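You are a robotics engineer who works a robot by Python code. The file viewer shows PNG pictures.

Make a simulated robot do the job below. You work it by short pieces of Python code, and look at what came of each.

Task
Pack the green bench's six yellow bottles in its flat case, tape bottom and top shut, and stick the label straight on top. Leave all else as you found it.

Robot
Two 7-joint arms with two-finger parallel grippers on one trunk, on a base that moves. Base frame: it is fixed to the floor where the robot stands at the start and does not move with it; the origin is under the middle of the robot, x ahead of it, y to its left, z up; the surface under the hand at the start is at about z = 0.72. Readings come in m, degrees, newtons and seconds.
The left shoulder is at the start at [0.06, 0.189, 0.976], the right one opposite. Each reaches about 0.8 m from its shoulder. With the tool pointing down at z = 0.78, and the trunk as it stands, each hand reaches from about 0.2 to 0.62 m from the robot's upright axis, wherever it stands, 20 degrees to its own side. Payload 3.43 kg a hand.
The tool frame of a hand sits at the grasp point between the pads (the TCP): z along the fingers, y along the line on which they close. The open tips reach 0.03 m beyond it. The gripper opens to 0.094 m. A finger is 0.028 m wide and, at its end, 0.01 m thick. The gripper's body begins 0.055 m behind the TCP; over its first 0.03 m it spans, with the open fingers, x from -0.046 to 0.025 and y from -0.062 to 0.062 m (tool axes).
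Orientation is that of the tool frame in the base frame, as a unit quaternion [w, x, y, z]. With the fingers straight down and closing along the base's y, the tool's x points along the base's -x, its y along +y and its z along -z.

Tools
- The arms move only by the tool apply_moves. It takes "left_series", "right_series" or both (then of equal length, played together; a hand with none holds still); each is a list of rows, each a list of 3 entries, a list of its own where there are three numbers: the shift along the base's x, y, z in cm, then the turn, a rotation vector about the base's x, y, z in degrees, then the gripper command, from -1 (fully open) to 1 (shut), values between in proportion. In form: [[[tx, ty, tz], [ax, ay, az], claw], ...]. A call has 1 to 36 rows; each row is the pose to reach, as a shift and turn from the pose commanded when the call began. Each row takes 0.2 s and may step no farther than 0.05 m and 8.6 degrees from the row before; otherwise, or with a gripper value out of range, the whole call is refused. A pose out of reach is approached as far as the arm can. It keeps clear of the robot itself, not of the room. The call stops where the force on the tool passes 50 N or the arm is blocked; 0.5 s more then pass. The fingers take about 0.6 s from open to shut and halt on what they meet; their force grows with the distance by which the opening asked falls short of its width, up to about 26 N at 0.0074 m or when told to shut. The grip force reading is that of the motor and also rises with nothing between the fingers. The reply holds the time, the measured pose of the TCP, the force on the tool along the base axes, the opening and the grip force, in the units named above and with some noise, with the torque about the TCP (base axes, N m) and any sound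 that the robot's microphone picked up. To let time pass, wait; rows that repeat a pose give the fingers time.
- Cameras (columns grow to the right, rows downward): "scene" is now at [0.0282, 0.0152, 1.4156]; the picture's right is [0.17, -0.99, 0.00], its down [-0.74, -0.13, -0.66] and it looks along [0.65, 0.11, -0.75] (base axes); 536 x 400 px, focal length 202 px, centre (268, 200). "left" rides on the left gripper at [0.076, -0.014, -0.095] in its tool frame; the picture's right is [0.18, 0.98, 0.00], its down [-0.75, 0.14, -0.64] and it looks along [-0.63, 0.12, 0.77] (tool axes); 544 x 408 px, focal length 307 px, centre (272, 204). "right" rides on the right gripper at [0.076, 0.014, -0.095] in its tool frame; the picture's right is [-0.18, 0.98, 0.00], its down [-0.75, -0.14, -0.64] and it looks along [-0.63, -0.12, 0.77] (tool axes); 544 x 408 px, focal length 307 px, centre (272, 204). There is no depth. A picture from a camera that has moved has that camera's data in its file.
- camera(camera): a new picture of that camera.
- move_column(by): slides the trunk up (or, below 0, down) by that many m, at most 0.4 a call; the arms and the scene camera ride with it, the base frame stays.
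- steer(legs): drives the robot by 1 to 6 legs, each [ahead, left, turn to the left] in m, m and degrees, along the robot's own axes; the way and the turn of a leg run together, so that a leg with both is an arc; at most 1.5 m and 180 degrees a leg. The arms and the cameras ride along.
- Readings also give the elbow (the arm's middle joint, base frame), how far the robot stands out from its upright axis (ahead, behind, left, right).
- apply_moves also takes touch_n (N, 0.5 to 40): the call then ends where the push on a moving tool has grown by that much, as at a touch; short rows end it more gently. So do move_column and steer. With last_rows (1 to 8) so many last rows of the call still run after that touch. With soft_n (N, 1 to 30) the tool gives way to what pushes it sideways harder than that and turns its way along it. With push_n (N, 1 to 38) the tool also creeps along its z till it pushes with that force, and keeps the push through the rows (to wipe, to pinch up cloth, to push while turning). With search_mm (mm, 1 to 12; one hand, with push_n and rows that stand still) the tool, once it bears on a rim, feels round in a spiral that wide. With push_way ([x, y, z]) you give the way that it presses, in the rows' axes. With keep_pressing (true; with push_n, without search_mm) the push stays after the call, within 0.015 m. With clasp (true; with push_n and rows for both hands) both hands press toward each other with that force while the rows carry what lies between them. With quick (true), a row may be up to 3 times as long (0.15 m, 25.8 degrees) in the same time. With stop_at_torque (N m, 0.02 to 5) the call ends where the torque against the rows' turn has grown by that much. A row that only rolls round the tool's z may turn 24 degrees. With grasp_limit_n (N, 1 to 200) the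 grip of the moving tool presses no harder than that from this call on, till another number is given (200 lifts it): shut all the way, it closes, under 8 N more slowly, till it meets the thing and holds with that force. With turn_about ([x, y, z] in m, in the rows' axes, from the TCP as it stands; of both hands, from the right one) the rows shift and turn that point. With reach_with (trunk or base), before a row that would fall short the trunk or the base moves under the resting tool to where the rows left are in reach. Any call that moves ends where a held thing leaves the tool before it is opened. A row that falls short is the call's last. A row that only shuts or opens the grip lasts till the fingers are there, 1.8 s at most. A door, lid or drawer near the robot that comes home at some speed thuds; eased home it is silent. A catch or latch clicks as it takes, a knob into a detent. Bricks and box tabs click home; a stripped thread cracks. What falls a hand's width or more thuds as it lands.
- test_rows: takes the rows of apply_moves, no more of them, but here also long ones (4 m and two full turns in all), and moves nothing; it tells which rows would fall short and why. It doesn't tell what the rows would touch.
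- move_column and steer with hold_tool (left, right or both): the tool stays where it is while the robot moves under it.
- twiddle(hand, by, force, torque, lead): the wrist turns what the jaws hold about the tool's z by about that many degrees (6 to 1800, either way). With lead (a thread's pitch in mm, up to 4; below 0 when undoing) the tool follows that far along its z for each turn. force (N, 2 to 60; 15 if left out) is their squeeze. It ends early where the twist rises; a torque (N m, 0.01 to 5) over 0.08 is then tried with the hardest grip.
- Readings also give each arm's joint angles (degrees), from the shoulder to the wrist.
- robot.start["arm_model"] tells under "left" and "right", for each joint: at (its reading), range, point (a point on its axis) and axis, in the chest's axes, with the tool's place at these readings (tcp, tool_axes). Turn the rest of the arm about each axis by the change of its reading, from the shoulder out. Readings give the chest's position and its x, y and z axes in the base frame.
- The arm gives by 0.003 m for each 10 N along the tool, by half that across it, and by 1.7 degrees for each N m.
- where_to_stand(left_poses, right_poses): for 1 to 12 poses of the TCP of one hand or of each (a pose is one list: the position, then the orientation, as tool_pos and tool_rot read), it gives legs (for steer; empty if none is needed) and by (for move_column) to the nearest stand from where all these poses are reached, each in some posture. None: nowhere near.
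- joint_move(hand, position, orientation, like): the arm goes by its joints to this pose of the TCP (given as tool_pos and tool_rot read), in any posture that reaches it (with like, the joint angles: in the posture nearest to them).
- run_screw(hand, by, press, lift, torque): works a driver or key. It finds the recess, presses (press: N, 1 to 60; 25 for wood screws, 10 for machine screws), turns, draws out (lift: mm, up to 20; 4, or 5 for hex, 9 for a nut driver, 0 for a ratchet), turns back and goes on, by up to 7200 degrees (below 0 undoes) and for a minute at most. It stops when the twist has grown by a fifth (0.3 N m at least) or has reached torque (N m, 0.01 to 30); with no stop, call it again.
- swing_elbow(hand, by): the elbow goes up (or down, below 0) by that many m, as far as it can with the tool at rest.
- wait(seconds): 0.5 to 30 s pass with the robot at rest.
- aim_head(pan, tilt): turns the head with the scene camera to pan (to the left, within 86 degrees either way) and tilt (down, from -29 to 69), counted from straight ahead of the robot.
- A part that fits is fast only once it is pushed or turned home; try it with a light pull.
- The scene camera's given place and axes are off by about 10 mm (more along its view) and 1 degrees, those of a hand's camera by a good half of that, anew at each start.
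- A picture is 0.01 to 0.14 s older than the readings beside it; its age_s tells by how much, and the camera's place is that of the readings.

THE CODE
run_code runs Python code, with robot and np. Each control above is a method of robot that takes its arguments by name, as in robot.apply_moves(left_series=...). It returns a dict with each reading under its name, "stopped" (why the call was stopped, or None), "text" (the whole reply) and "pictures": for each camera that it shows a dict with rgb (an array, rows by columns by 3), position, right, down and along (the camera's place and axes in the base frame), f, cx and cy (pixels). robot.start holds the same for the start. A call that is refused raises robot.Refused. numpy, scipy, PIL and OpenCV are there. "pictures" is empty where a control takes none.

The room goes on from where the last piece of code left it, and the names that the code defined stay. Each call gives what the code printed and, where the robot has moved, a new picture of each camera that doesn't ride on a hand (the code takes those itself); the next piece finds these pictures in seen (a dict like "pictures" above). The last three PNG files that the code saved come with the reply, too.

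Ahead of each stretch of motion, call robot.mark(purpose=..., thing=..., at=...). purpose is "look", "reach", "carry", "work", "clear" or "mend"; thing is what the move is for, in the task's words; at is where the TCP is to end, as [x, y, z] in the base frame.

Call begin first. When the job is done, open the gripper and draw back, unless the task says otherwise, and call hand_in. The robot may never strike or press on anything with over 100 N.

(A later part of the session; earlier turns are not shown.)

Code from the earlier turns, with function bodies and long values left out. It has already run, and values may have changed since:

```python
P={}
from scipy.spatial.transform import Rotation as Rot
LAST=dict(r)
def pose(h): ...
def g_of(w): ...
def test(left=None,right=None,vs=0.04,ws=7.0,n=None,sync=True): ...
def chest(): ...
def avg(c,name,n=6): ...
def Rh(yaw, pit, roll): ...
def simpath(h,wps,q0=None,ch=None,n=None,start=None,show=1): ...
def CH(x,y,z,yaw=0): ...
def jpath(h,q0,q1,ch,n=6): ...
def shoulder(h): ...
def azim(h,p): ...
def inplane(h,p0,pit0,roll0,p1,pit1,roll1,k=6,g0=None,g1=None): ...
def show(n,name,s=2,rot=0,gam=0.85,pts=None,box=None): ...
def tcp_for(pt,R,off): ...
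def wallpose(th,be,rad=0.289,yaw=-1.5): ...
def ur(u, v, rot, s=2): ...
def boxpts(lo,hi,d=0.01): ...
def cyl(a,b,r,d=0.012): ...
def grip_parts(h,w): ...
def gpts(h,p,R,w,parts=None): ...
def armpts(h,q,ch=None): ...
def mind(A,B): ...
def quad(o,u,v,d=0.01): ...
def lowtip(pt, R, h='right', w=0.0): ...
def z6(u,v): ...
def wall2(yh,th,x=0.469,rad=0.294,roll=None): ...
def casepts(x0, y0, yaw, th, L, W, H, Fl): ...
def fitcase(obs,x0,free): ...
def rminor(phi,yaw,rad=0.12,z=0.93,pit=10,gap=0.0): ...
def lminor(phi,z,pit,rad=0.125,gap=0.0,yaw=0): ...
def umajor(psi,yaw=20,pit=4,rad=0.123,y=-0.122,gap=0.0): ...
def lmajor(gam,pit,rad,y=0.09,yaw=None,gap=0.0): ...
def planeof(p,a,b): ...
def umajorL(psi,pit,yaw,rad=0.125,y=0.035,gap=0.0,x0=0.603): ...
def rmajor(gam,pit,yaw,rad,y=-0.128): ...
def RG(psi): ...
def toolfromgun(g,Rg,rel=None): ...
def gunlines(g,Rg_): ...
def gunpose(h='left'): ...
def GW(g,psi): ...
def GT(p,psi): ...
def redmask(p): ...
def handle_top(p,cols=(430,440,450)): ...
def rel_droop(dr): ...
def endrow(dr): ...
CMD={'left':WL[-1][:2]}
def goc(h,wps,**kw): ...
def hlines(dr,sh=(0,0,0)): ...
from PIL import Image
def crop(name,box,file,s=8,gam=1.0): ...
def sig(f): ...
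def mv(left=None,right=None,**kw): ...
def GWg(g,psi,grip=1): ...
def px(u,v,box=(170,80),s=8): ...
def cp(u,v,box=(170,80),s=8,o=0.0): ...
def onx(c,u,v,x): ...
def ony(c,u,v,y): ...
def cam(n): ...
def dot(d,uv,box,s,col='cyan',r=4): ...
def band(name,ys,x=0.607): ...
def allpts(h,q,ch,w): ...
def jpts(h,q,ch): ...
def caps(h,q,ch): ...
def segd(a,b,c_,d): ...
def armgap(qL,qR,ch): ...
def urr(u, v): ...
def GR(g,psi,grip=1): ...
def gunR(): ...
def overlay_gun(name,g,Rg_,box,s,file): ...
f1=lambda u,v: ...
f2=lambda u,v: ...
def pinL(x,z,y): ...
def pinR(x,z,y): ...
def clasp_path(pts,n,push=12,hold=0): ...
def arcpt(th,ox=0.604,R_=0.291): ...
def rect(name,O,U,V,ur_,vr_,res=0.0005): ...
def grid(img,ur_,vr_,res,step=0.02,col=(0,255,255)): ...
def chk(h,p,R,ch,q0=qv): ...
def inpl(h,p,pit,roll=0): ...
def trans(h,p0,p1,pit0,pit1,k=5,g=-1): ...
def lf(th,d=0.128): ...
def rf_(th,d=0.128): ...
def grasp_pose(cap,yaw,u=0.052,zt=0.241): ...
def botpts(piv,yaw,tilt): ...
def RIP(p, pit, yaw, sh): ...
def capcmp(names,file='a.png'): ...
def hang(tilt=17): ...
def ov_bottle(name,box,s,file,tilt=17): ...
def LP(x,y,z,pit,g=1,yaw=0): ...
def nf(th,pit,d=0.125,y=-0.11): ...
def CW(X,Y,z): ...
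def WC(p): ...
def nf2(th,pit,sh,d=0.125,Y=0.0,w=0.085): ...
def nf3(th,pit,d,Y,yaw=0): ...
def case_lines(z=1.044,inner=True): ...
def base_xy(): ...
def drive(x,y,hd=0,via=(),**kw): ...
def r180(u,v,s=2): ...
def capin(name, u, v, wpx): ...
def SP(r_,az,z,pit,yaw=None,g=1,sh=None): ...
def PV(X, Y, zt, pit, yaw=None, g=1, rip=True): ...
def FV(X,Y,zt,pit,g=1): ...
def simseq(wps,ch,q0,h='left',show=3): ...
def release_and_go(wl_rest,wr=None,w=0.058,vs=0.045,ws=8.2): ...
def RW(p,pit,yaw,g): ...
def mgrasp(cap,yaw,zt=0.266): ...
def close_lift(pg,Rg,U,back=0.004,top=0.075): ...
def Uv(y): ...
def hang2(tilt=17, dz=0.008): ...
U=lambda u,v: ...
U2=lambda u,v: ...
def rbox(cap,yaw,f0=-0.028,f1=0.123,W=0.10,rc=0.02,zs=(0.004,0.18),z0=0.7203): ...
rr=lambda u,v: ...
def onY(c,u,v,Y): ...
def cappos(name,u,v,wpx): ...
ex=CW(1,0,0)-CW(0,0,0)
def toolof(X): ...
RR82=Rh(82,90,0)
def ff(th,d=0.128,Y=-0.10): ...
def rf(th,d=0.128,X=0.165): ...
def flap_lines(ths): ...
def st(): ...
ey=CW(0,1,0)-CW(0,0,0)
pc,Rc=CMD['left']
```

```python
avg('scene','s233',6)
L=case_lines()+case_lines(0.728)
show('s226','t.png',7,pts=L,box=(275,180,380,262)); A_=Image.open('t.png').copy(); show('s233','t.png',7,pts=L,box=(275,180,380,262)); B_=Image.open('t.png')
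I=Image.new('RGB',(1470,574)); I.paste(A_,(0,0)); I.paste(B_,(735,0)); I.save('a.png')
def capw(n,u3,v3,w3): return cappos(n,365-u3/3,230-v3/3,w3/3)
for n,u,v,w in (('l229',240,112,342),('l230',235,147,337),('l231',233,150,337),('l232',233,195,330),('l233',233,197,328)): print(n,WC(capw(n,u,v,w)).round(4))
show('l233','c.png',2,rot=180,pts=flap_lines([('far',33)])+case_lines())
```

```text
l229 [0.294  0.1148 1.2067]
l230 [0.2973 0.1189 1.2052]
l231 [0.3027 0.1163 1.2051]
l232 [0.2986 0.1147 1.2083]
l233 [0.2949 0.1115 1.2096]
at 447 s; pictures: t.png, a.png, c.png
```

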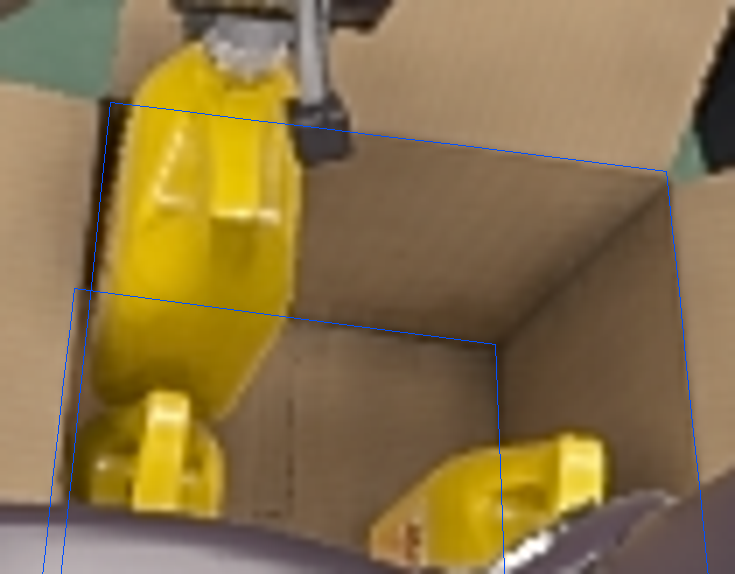

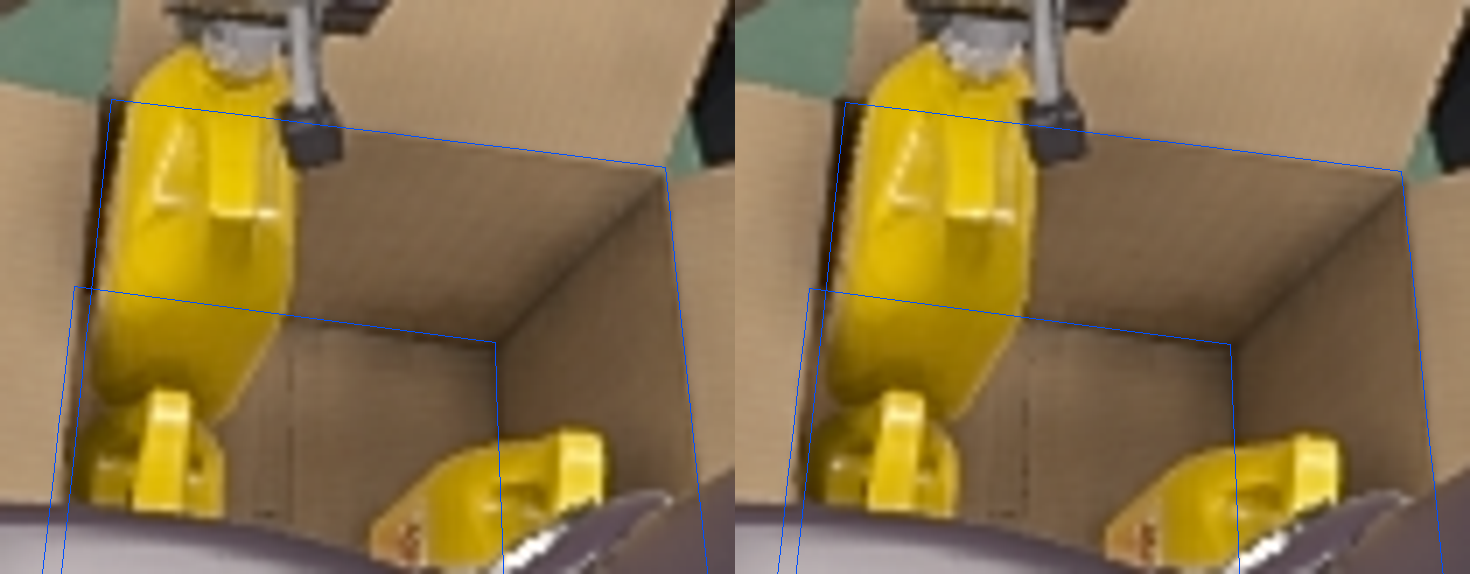

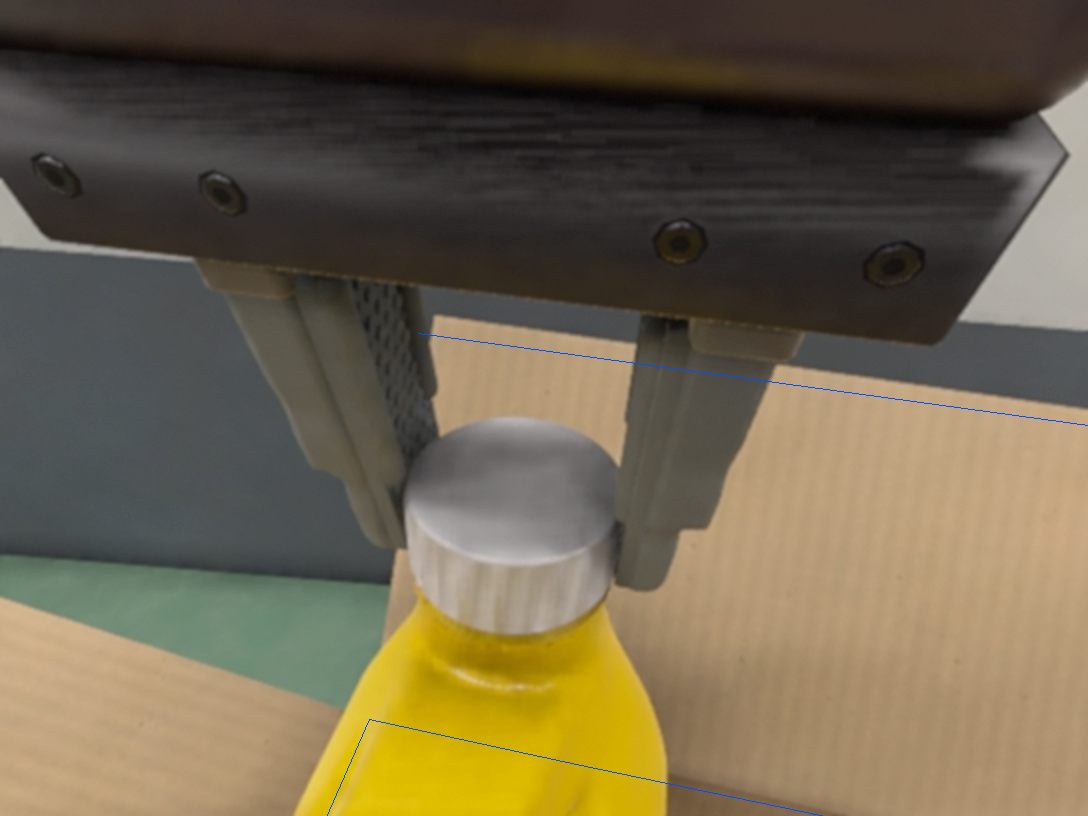

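```python
pc,Rc=CMD['left']
wl=[(pc+ex*0.007+[0,0,-0.010],Rc,1)]*3
wr=[(CW(0.20,-0.14,1.25),Rh(60,90,0),-1),(CW(0.25,-0.045,1.16),RR82,-1),(CW(0.252,-0.04,1.04),RR82,-1)]
r=test(left=wl,right=wr)
if 'every row' in r['text']:
    robot.mark(purpose='mend',thing='case (brace for the wedged bottle)',at=list(wr[-1][0].round(3)))
    r=mv(left=wl,right=wr,vs=0.035); st()
    avg('right','r234',4); show('r234','a.png',2.2,rot=180,gam=0.7,pts=case_lines()+case_lines(0.728))
```

```text
11 rows: every row is in reach
t 450.6 stopped: None
left pos [0.7099 0.0904 1.2217] z [ 0.292 -0.05  -0.955] y [ 0.137  0.991 -0.01 ] F [4.6, -0.4, 0.4] T [0.08, -0.09, -0.03] w 0.0443 gf 21.0 q [-47.3, 39.8, 16.9, 82.3, -22.2, 28.9, 58.2]
right pos [ 0.6449 -0.0515  1.0461] z [-0.001  0.007 -1.   ] y [-0.99   0.14   0.002] F [-0.9, 0.4, -0.2] T [0.04, 0.02, -0.04] w 0.0931 gf 0.0 q [20.3, 42.1, 42.3, 91.0, 4.0, 4.6, -106.3]
  | left joints allow a turn about the tool's z of: [230.0, -110.0]
  | right joints allow a turn about the tool's z of: [360.0, -70.0]
  | robot x, y, heading: [0.2776, 0.2511, -0.3]
  | chest position: [0.2811, 0.248, 1.4198]
  | stops so far: 1, the hardest at 66 N
t 450.6 None TCP [0.2957 0.1117 1.2217] F [4.6 0.2 0.4] T [0.08, -0.09, -0.03] w 0.0443 21.0
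at 451 s; pictures: scene, a.png
```

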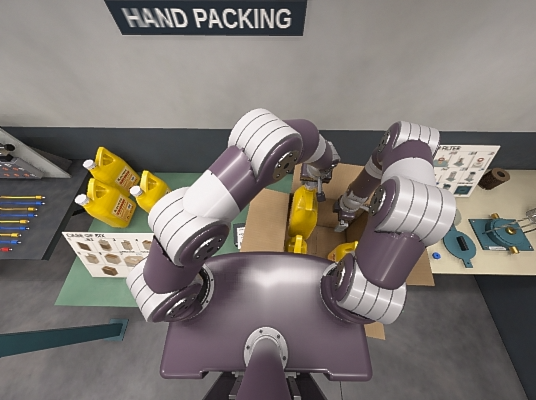

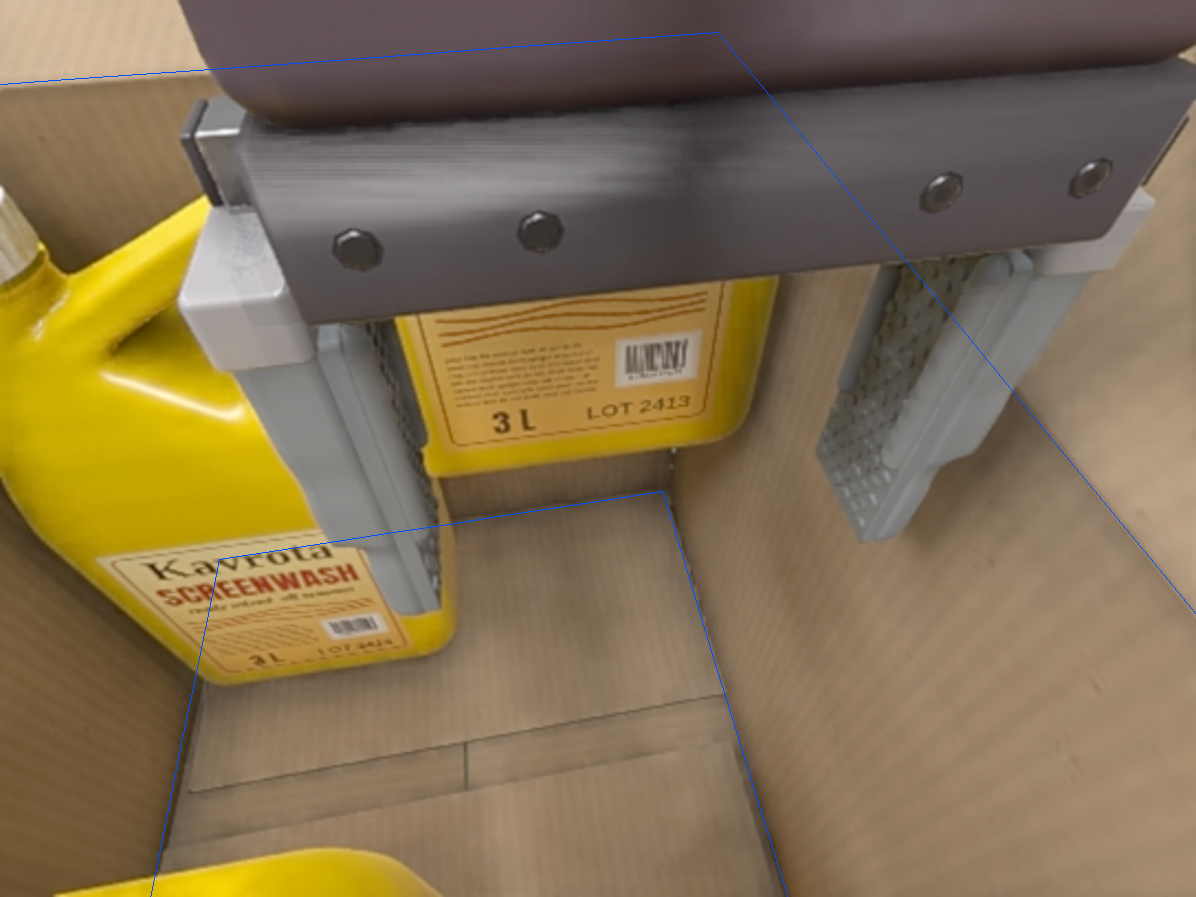

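```python
pc,Rc=CMD['left']
r=mv(left=[(pc+ex*0.0015,Rc,g_of(0.056))],n=2,hold=1,quiet=True); st()
pr,Rr_=CMD['right']
r=mv(right=[(pr+ex*0.03+[0,0,-0.006],Rr_,-1)],n=6,touch_n=3); st(); print(WC(pose('right')[0]).round(4))
avg('left','l235',3); show('l235','c.png',2,rot=180)
```

```text
t 452.8 None TCP [0.2952 0.1163 1.2174] F [ 0.6 -1.   1. ] T [-0.02, 0.01, 0.05] w 0.0569 0.6
t 454.4 stopped: stopped in row 5 (right hand): the force on the tool changed by as much as was asked; the commanded pose now lies on the row's line, as far along as the tool got
right pos [ 0.6616 -0.0539  1.0421] z [-0.001  0.007 -1.   ] y [-0.99   0.142  0.002] F [-1.5, 0.0, 0.1] T [-0.02, 0.01, 0.01] w 0.093 gf 0.1 q [19.4, 45.0, 40.1, 87.5, 2.4, 7.5, -103.8]
  | right joints allow a turn about the tool's z of: [360.0, -70.0]
  | robot x, y, heading: [0.2776, 0.2511, -0.3]
  | chest position: [0.2802, 0.2488, 1.4204]
  | stops so far: 1, the hardest at 66 N
  | stopped in row 5 (right hand): the force on the tool changed by as much as was asked; the commanded pose now lies on the row's line, as far along as the tool got
t 454.4 stopped in row 5 (right hand): the force on the tool changed by as much as was asked; the commanded pose now lies on the row's line, as far along as the tool got TCP [0.2945 0.1167 1.2185] F [-0.3 -1.4  0. ] T [0.0, 0.0, -0.02] w 0.0569 0.3
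[ 0.2674 -0.0378  1.0421]
at 454 s; pictures: scene, c.png
```

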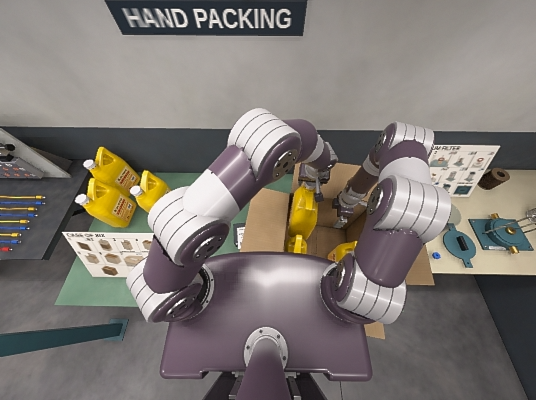

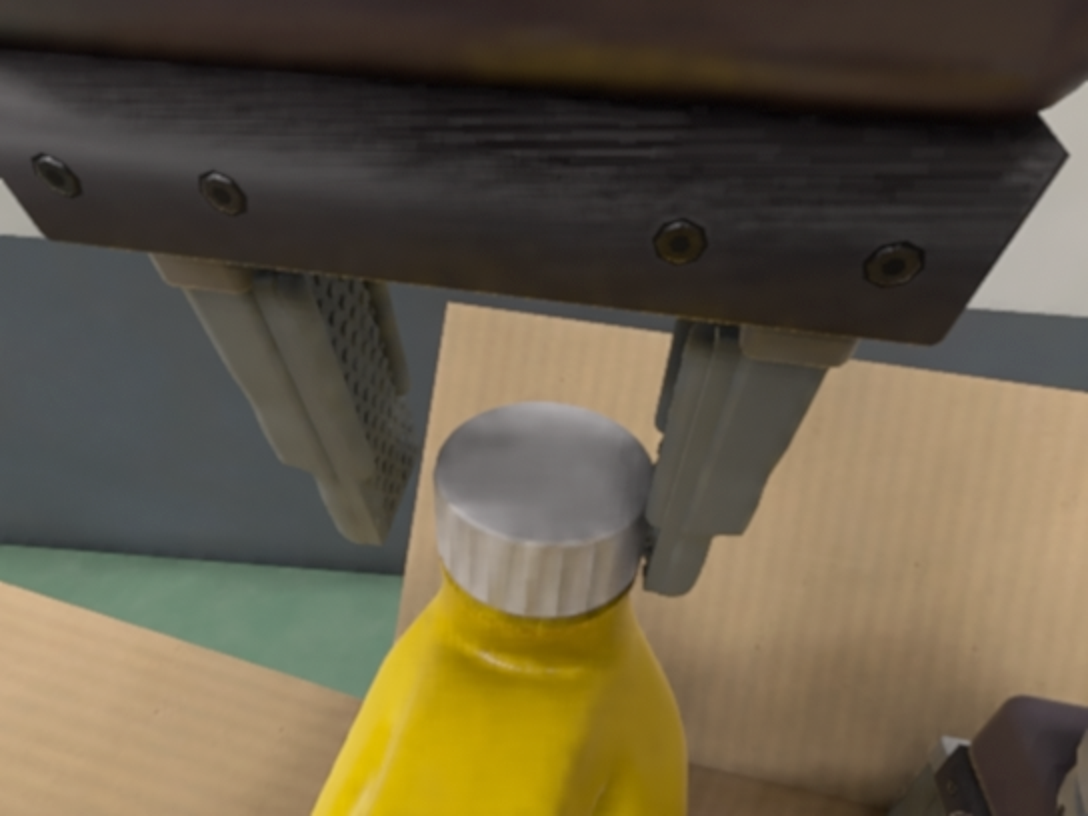

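```python
ct=capin('l235',545,473,220); print(ct)
CMD.pop('left',None); pL,RL=pose('left')
pc=pL+RL.apply([ct[0]-0.002,ct[1]*0.7,ct[2]-0.004])
r=mv(left=[(pc,RL,g_of(0.056)),(pc,RL,1)],n=4,hold=3,quiet=True); st()
avg('left','l236',2); capcmp(['l229','l230','l236'],'b.png'); avg('right','r236',4)
```

```text
[ 0.0008 -0.0052  0.013 ]
t 455.9 None TCP [0.2979 0.1135 1.2146] F [ 0.2 -0.4  4.1] T [0.0, 0.0, 0.03] w 0.0443 25.9
at 456 s; pictures: scene, b.png
```

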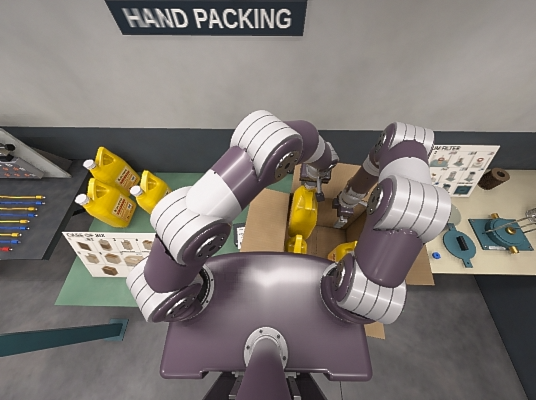

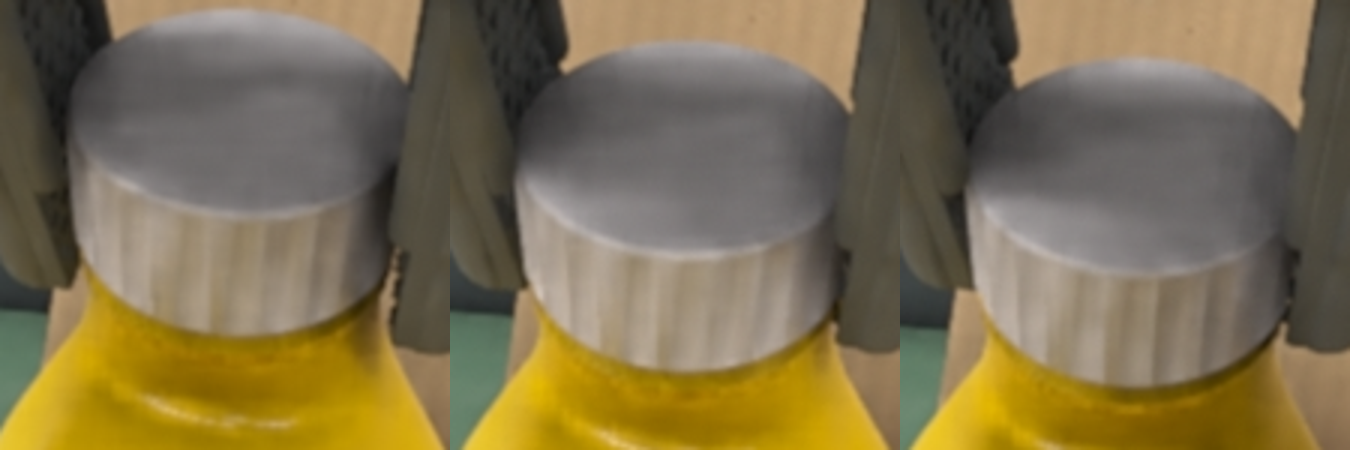

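```python
def st2():
    st(); p,R=pose('right'); F=np.array(LAST['right_ft_force']); print('   right',WC(p).round(4),'F',np.round([F@ex,F@ey,F[2]],1),'w',LAST['right_gripper_width'])
def step(dx,dz,rx,dy=0,dpit=0,n=3,hold=1):
    pc,Rc=CMD['left']; pr,Rr_=CMD.get('right',pose('right'))
    r=mv(left=[(pc+ex*dx+ey*dy+[0,0,dz],Rot.from_rotvec(np.radians(dpit)*ey)*Rc,1)],right=[(pr+ex*rx,Rr_,-1)],n=n,hold=hold,quiet=True); st2()
robot.mark(purpose='mend',thing='yellow bottle',at=list((pc-ex*0.02+[0,0,0.02]).round(3)))
step(-0.007,0.012,0.003)
```

```text
t 457.4 None TCP [0.2956 0.1135 1.214 ] F [ 15.3  -1.1 -20.2] T [-0.15, -0.25, 0.03] w 0.0443 25.8
   right [ 0.2674 -0.0357  1.0412] F [-8.6 -0.2  0.8] w 0.0921
at 457 s; pictures: scene
```

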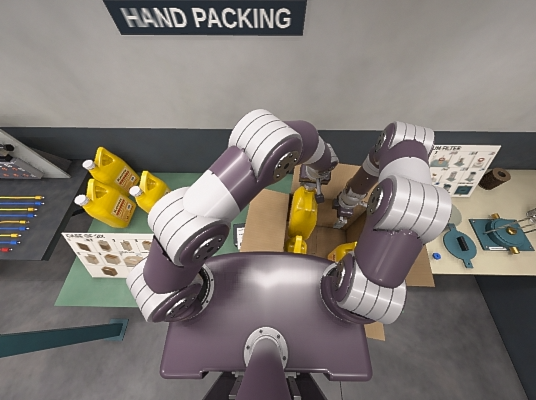

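```python
step(-0.002,0.005,0.002)
avg('left','l237',2); capcmp(['l236','l237'],'b.png'); avg('right','r237',3)
def cmp2(a,b,box,s,file='a.png',rot=180):
    I=Image.new('RGB',((box[2]-box[0])*s*2,(box[3]-box[1])*s))
    for i,n in enumerate((a,b)):
        im=Image.fromarray((255*(np.clip(P[n]['rgb'],0,255)/255.)**0.7).astype(np.uint8)).crop(box); im=im.resize((im.width*s,im.height*s),Image.BICUBIC).rotate(rot); I.paste(im,(im.width*i,0))
    I.save(file)
cmp2('r236','r237',(170,80,470,300),3)
```

```text
t 458.3 None TCP [0.2938 0.1127 1.215 ] F [ 17.6  -3.5 -28.7] T [-0.18, -0.21, 0.06] w 0.0443 25.7
   right [ 0.2678 -0.0356  1.0414] F [-12.   -0.9   2.9] w 0.0917
at 458 s; pictures: scene, b.png, a.png
```

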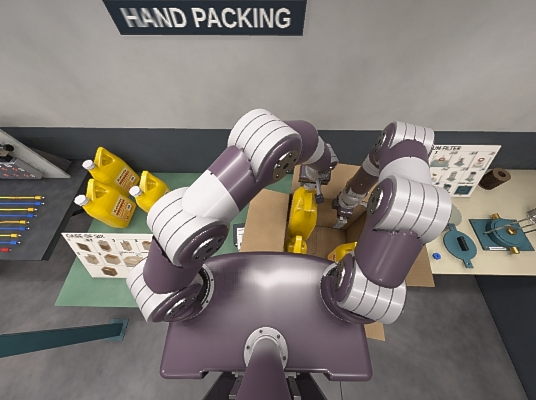

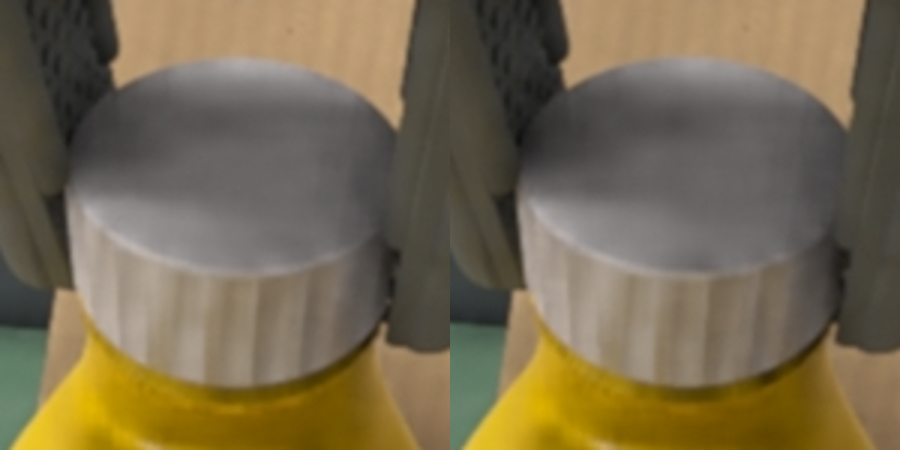

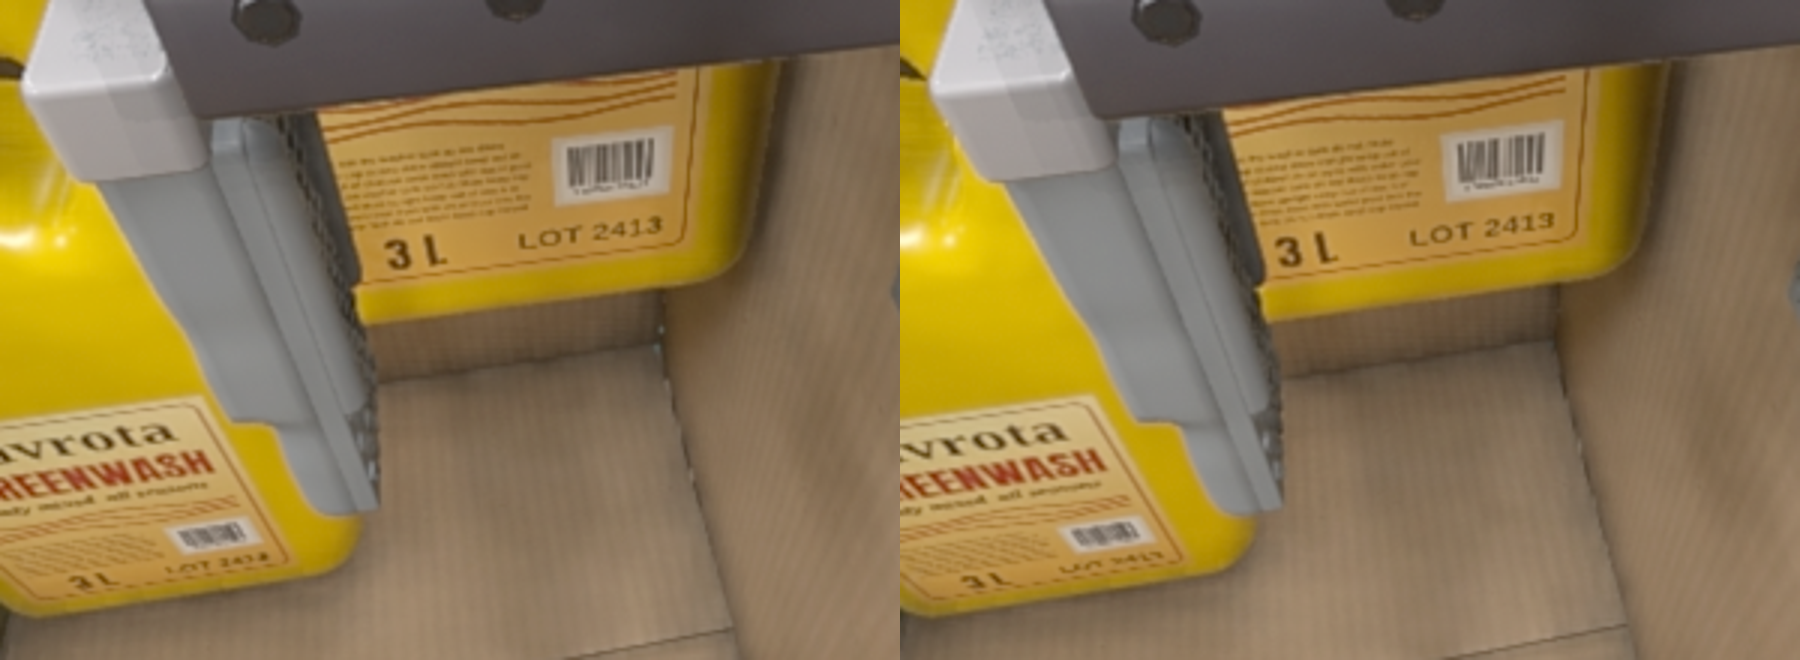

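```python
step(-0.0035,0.0015,0.0015,dy=-0.001)
avg('left','l238',2); capcmp(['l236','l238'],'b.png'); avg('right','r238',3); cmp2('r236','r238',(170,80,470,300),3)
```

```text
t 459.2 None TCP [0.2918 0.1138 1.2145] F [ 21.3  -0.6 -31.7] T [-0.07, -0.2, 0.04] w 0.0443 26.2
   right [ 0.2692 -0.036   1.0421] F [-15.2   1.    2.9] w 0.0908
at 459 s; pictures: scene, b.png, a.png
```

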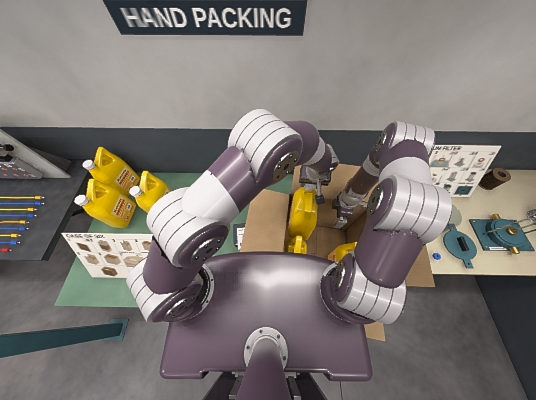

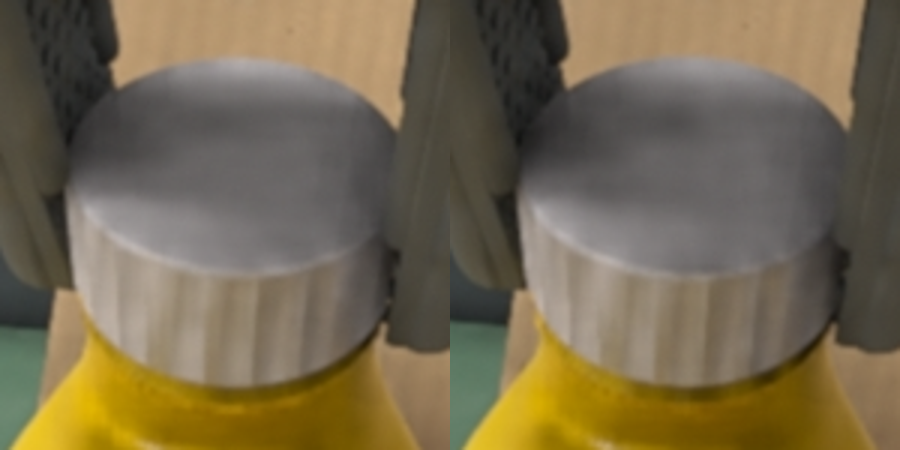

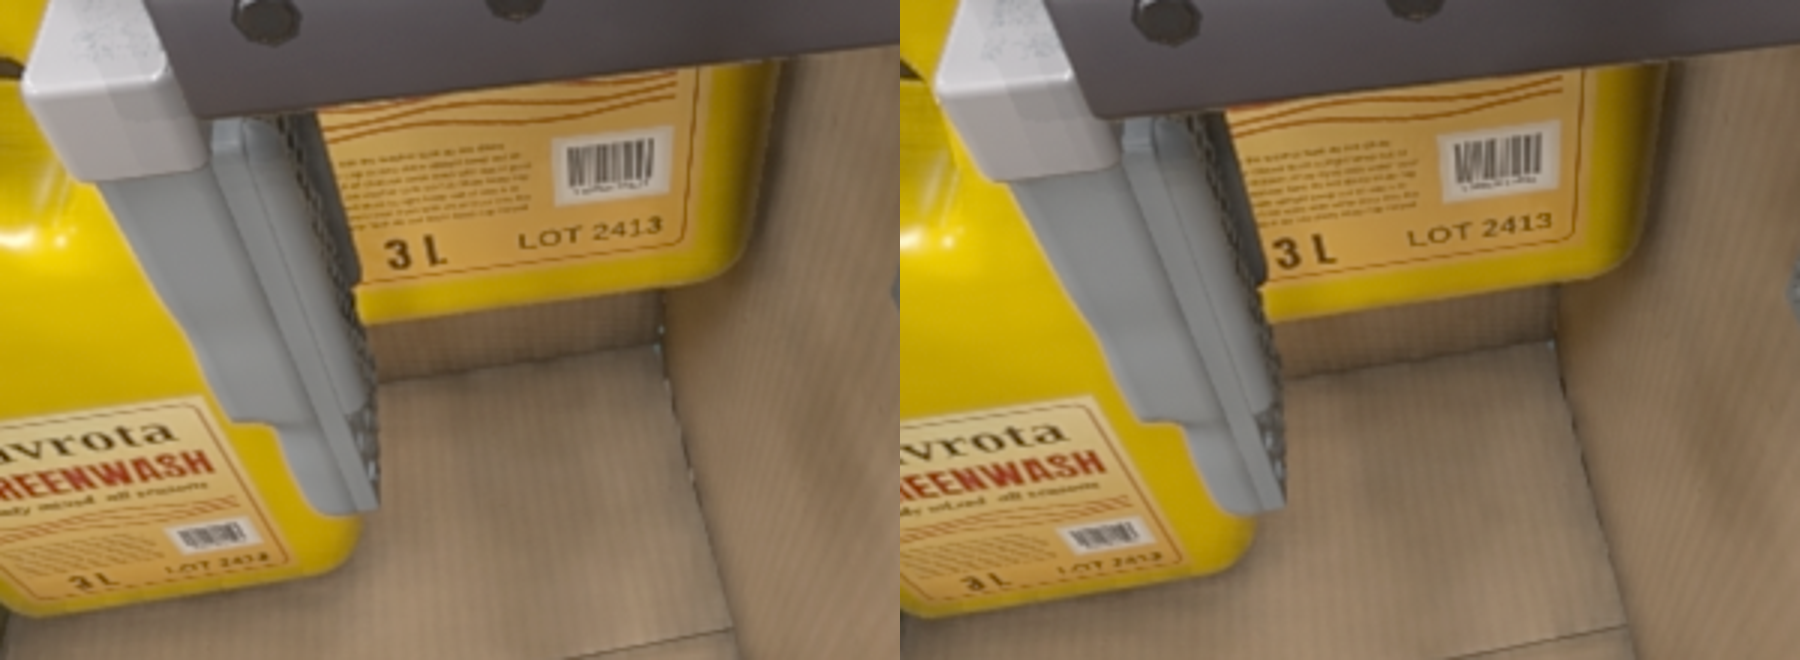

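```python
pc,Rc=CMD['left']; pr,Rr_=CMD['right']
wl=[(pc+ex*0.011+[0,0,-0.012],Rc,1)]*3
pf=CW(0.245,-0.02,0.775)
wr=[(pr-ex*0.016,Rr_,-1),(CW(0.245,-0.025,0.95),RR82,-1),(pf,RR82,-1)]
simpath('right',wr,show=2)
r=test(left=wl,right=wr)
qR,_=simpath('right',wr,show=0); Q,t=jpts('right',qR,chest()); print(np.array([WC(x) for x in Q]).round(3))
```

```text
0 [ 0.649 -0.049  1.019] [  20.   47.   43.   87.    5.    3. -107.] err 0.000 0.0 dq 5
2 [ 0.641 -0.038  0.95 ] [  18.   59.   46.   76.    7.   -1. -107.] err 0.000 0.0 dq 6
4 [ 0.641 -0.036  0.88 ] [  18.   75.   43.   62.    7.   -0. -107.] err 0.000 0.0 dq 8
6 [ 0.642 -0.034  0.81 ] [ 17.  96.  28.  54.  -0.   1. -99.] err 0.000 0.0 dq 11
7 [ 0.642 -0.033  0.775] [ 17. 106.  23.  45.  -0.   5. -99.] err 0.000 0.0 dq 10
8 rows: every row is in reach
[[-0.063  0.031  1.32 ]
 [-0.062  0.031  1.42 ]
 [ 0.088  0.006  1.374]
 [ 0.187 -0.011  1.246]
 [ 0.229 -0.017  1.163]
 [ 0.245 -0.02   0.98 ]
 [ 0.245 -0.02   0.91 ]]
at 459 s; pictures: scene
```

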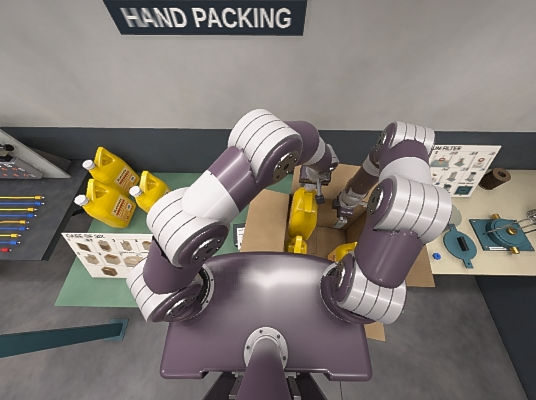

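```python
pf=CW(0.245,-0.033,0.778)
wr=[(pr-ex*0.016,Rr_,-1),(CW(0.245,-0.034,0.95),RR82,-1),(pf,RR82,-1)]
wl=[(pc+ex*0.011+[0,0,-0.012],Rc,1)]*3
robot.mark(purpose='mend',thing='case (brace for the wedged bottle)',at=list(CW(0.245,-0.033,0.758).round(3)))
r=mv(left=wl,right=wr,vs=0.028,quiet=True); st2()
if r['stopped'] is None:
    r=mv(right=[(pf+[0,0,-0.035],RR82,-1)],n=7,touch_n=12,quiet=True); st2()
```

```text
t 462.5 None TCP [0.2943 0.1136 1.215 ] F [-5.3 -0.  -7.2] T [0.06, 0.1, 0.1] w 0.0443 25.3
   right [ 0.245  -0.0324  0.778 ] F [-0.1 -0.  -0.5] w 0.094
t 464.2 stopped in row 6 (right hand): the force on the tool changed by as much as was asked; the commanded pose now lies on the row's line, as far along as the tool got TCP [0.2949 0.1125 1.2137] F [-1.2  0.1 -1.9] T [0.03, 0.04, 0.03] w 0.0443 26.0
   right [ 0.2455 -0.0317  0.7573] F [-0.3  0.3 -0.9] w 0.094
at 464 s; pictures: scene
```

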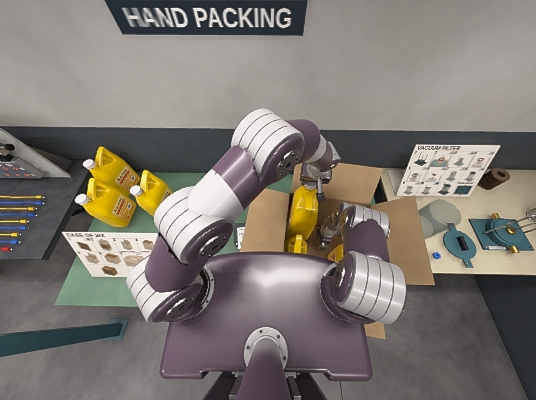

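```python
def step(dx,dz,rz=0,rx=0,dy=0,dpit=0,n=3,hold=1):
    pc,Rc=CMD['left']; pr,Rr_=CMD.get('right',pose('right'))
    r=mv(left=[(pc+ex*dx+ey*dy+[0,0,dz],Rot.from_rotvec(np.radians(dpit)*ey)*Rc,1)],right=[(pr+ex*rx+[0,0,rz],Rr_,-1)],n=n,hold=hold,quiet=True); st2()
step(0.006,0.008,-0.011,-0.001)
```

```text
t 465.1 None TCP [0.2968 0.1127 1.2147] F [ -6.3  -3.2 -21.7] T [-0.32, -0.04, -0.03] w 0.0443 26.3
   right [ 0.2456 -0.0318  0.7568] F [-2.3  0.8 30.4] w 0.0939
at 465 s; pictures: scene
```

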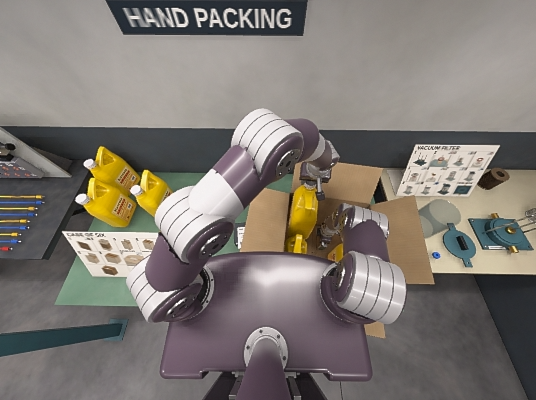

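```python
step(0.008,0.005,0,-0.002,dy=-0.001)
avg('left','l239',2); capcmp(['l236','l239'],'b.png')
```

```text
t 466.0 None TCP [0.3009 0.1153 1.2158] F [-19.7   0.  -29.7] T [-0.21, 0.19, -0.13] w 0.0445 25.7
   right [ 0.2456 -0.0318  0.7568] F [-0.3 -0.3 27.5] w 0.0939
at 466 s; pictures: scene, b.png
```

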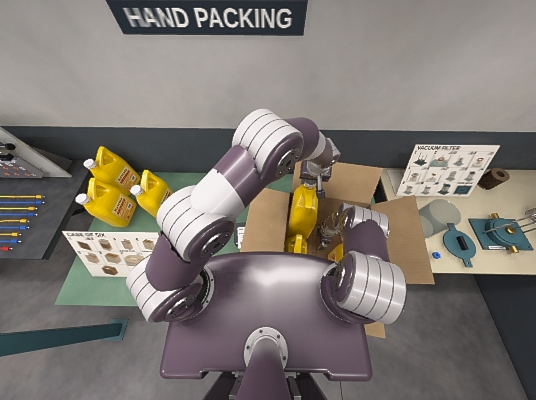

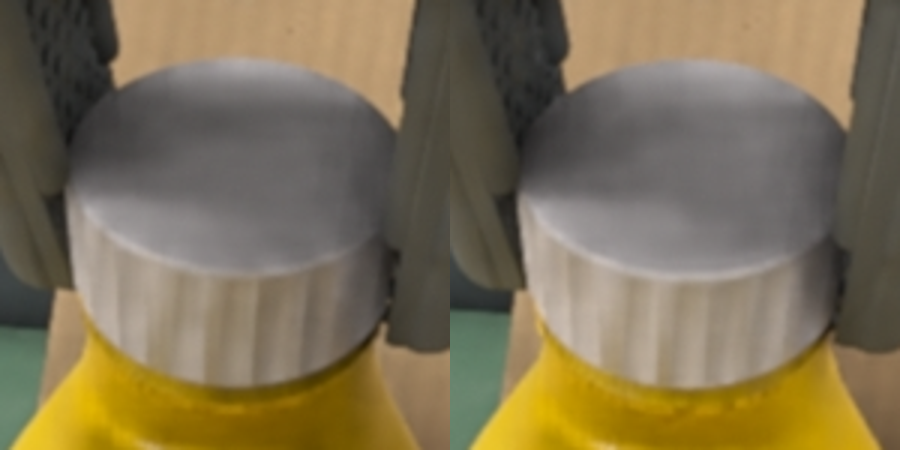

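```python
avg('right','r239',3); avg('scene','s239',3)
step(0.004,0.0015,-0.001,-0.003)
avg('left','l240',2); capcmp(['l236','l240'],'b.png'); avg('right','r240',3); cmp2('r239','r240',(0,0,544,300),2)
```

```text
t 466.9 None TCP [0.3014 0.1154 1.216 ] F [-26.3  -2.1 -31.5] T [-0.06, 0.24, -0.13] w 0.0448 25.6
   right [ 0.2455 -0.0318  0.7568] F [ 8.9  3.3 25.7] w 0.0936
at 467 s; pictures: scene, b.png
```

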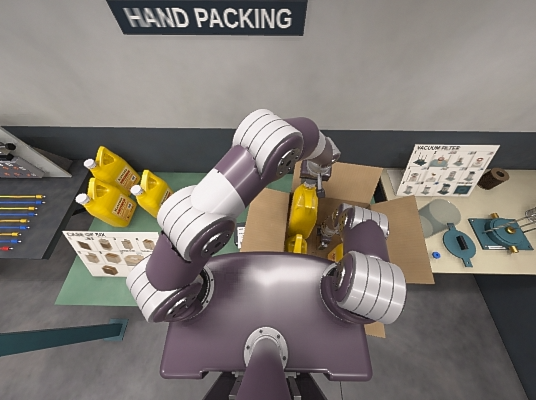

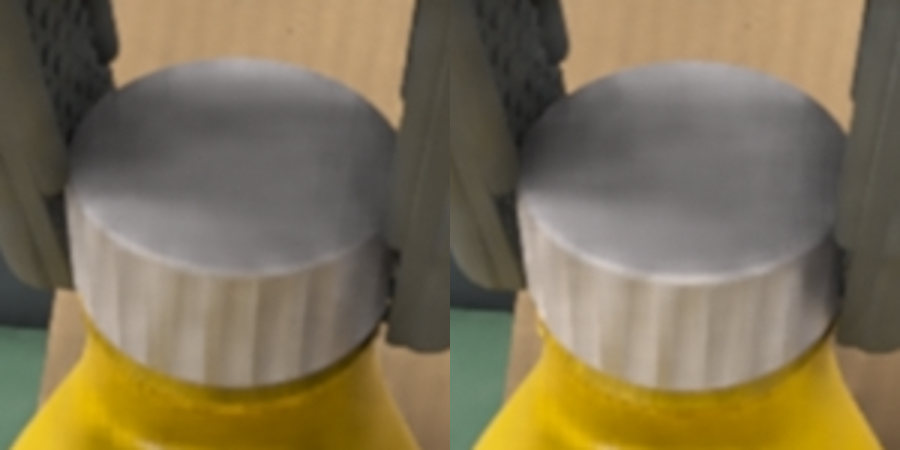

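```python
step(0.005,-0.0015,-0.002,-0.002)
avg('left','l241',2); capcmp(['l236','l241'],'b.png'); avg('right','r241',3); avg('scene','s241',4)
cmp2('s239','s241',(275,165,385,262),7,rot=0)
c=cam('r234'); r2=lambda u,v:(544-u/2.2,408-v/2.2)
for Y in (0.056,0.064): print(Y,[onY(c,*r2(u,v),Y).round(4) for u,v in ((441,456),(712,425),(730,283))],[onY(c,*r2(u,v),Y+0.012).round(4) for u,v in ((779,276),(745,418))])
```

```text
t 467.8 None TCP [0.3027 0.1149 1.2169] F [-30.7  -0.5 -26. ] T [-0.15, 0.4, -0.04] w 0.0448 25.5
   right [ 0.245  -0.0319  0.7568] F [11.5  3.3 28.3] w 0.0927
0.056 [array([0.1928, 0.056 , 0.9415]), array([0.3039, 0.056 , 0.937 ]), array([0.3008, 0.056 , 1.0085])] [array([0.3243, 0.068 , 0.9998]), array([0.3244, 0.068 , 0.9245])]
0.064 [array([0.1915, 0.064 , 0.9323]), array([0.3075, 0.064 , 0.9276]), array([0.3043, 0.064 , 1.0023])] [array([0.3286, 0.076 , 0.9936]), array([0.3287, 0.076 , 0.9151])]
at 468 s; pictures: scene, b.png, a.png
```

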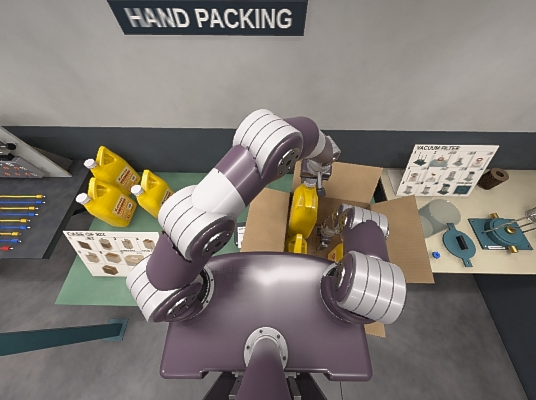

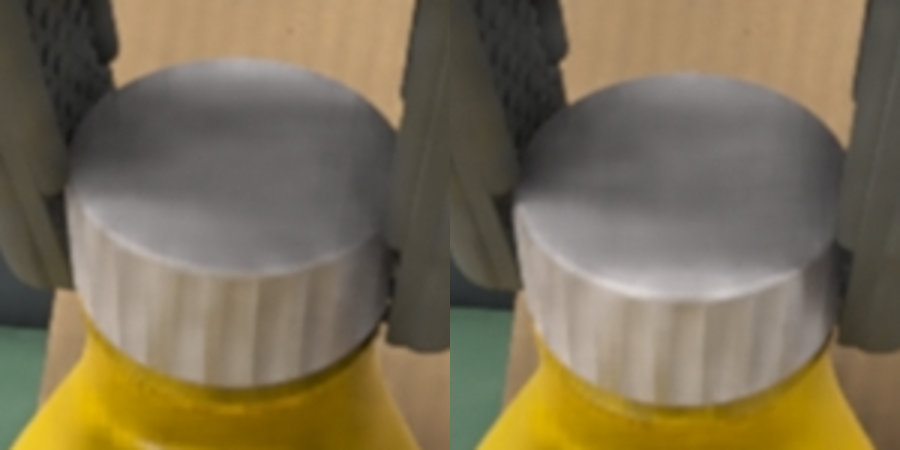

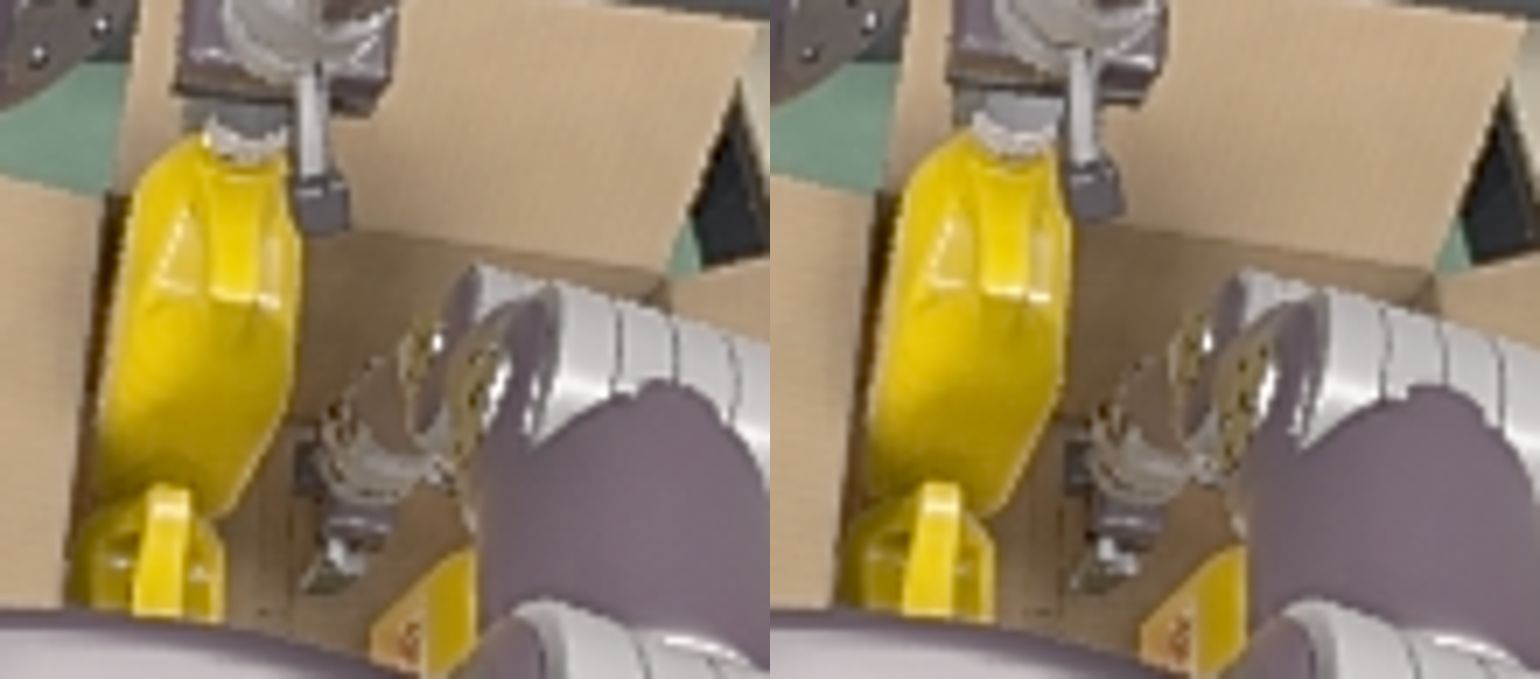

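```python
step(-0.017,-0.009,0.007,0.005)
avg('scene','s242',8); avg('left','l242',4); avg('right','r242',4)
crop('s242',(285,170,330,255),'a.png',12,0.9); show('r242','b.png',2,rot=180,gam=0.6); show('l242','c.png',2,rot=180,gam=1.3)
```

```text
t 468.8 None TCP [0.3003 0.1135 1.2173] F [-3.4  1.7 -6.1] T [0.2, 0.11, -0.05] w 0.0444 25.5
   right [ 0.245  -0.0318  0.7569] F [-0.4 -2.3 15.7] w 0.0927
at 469 s; pictures: scene, a.png, b.png, c.png
```

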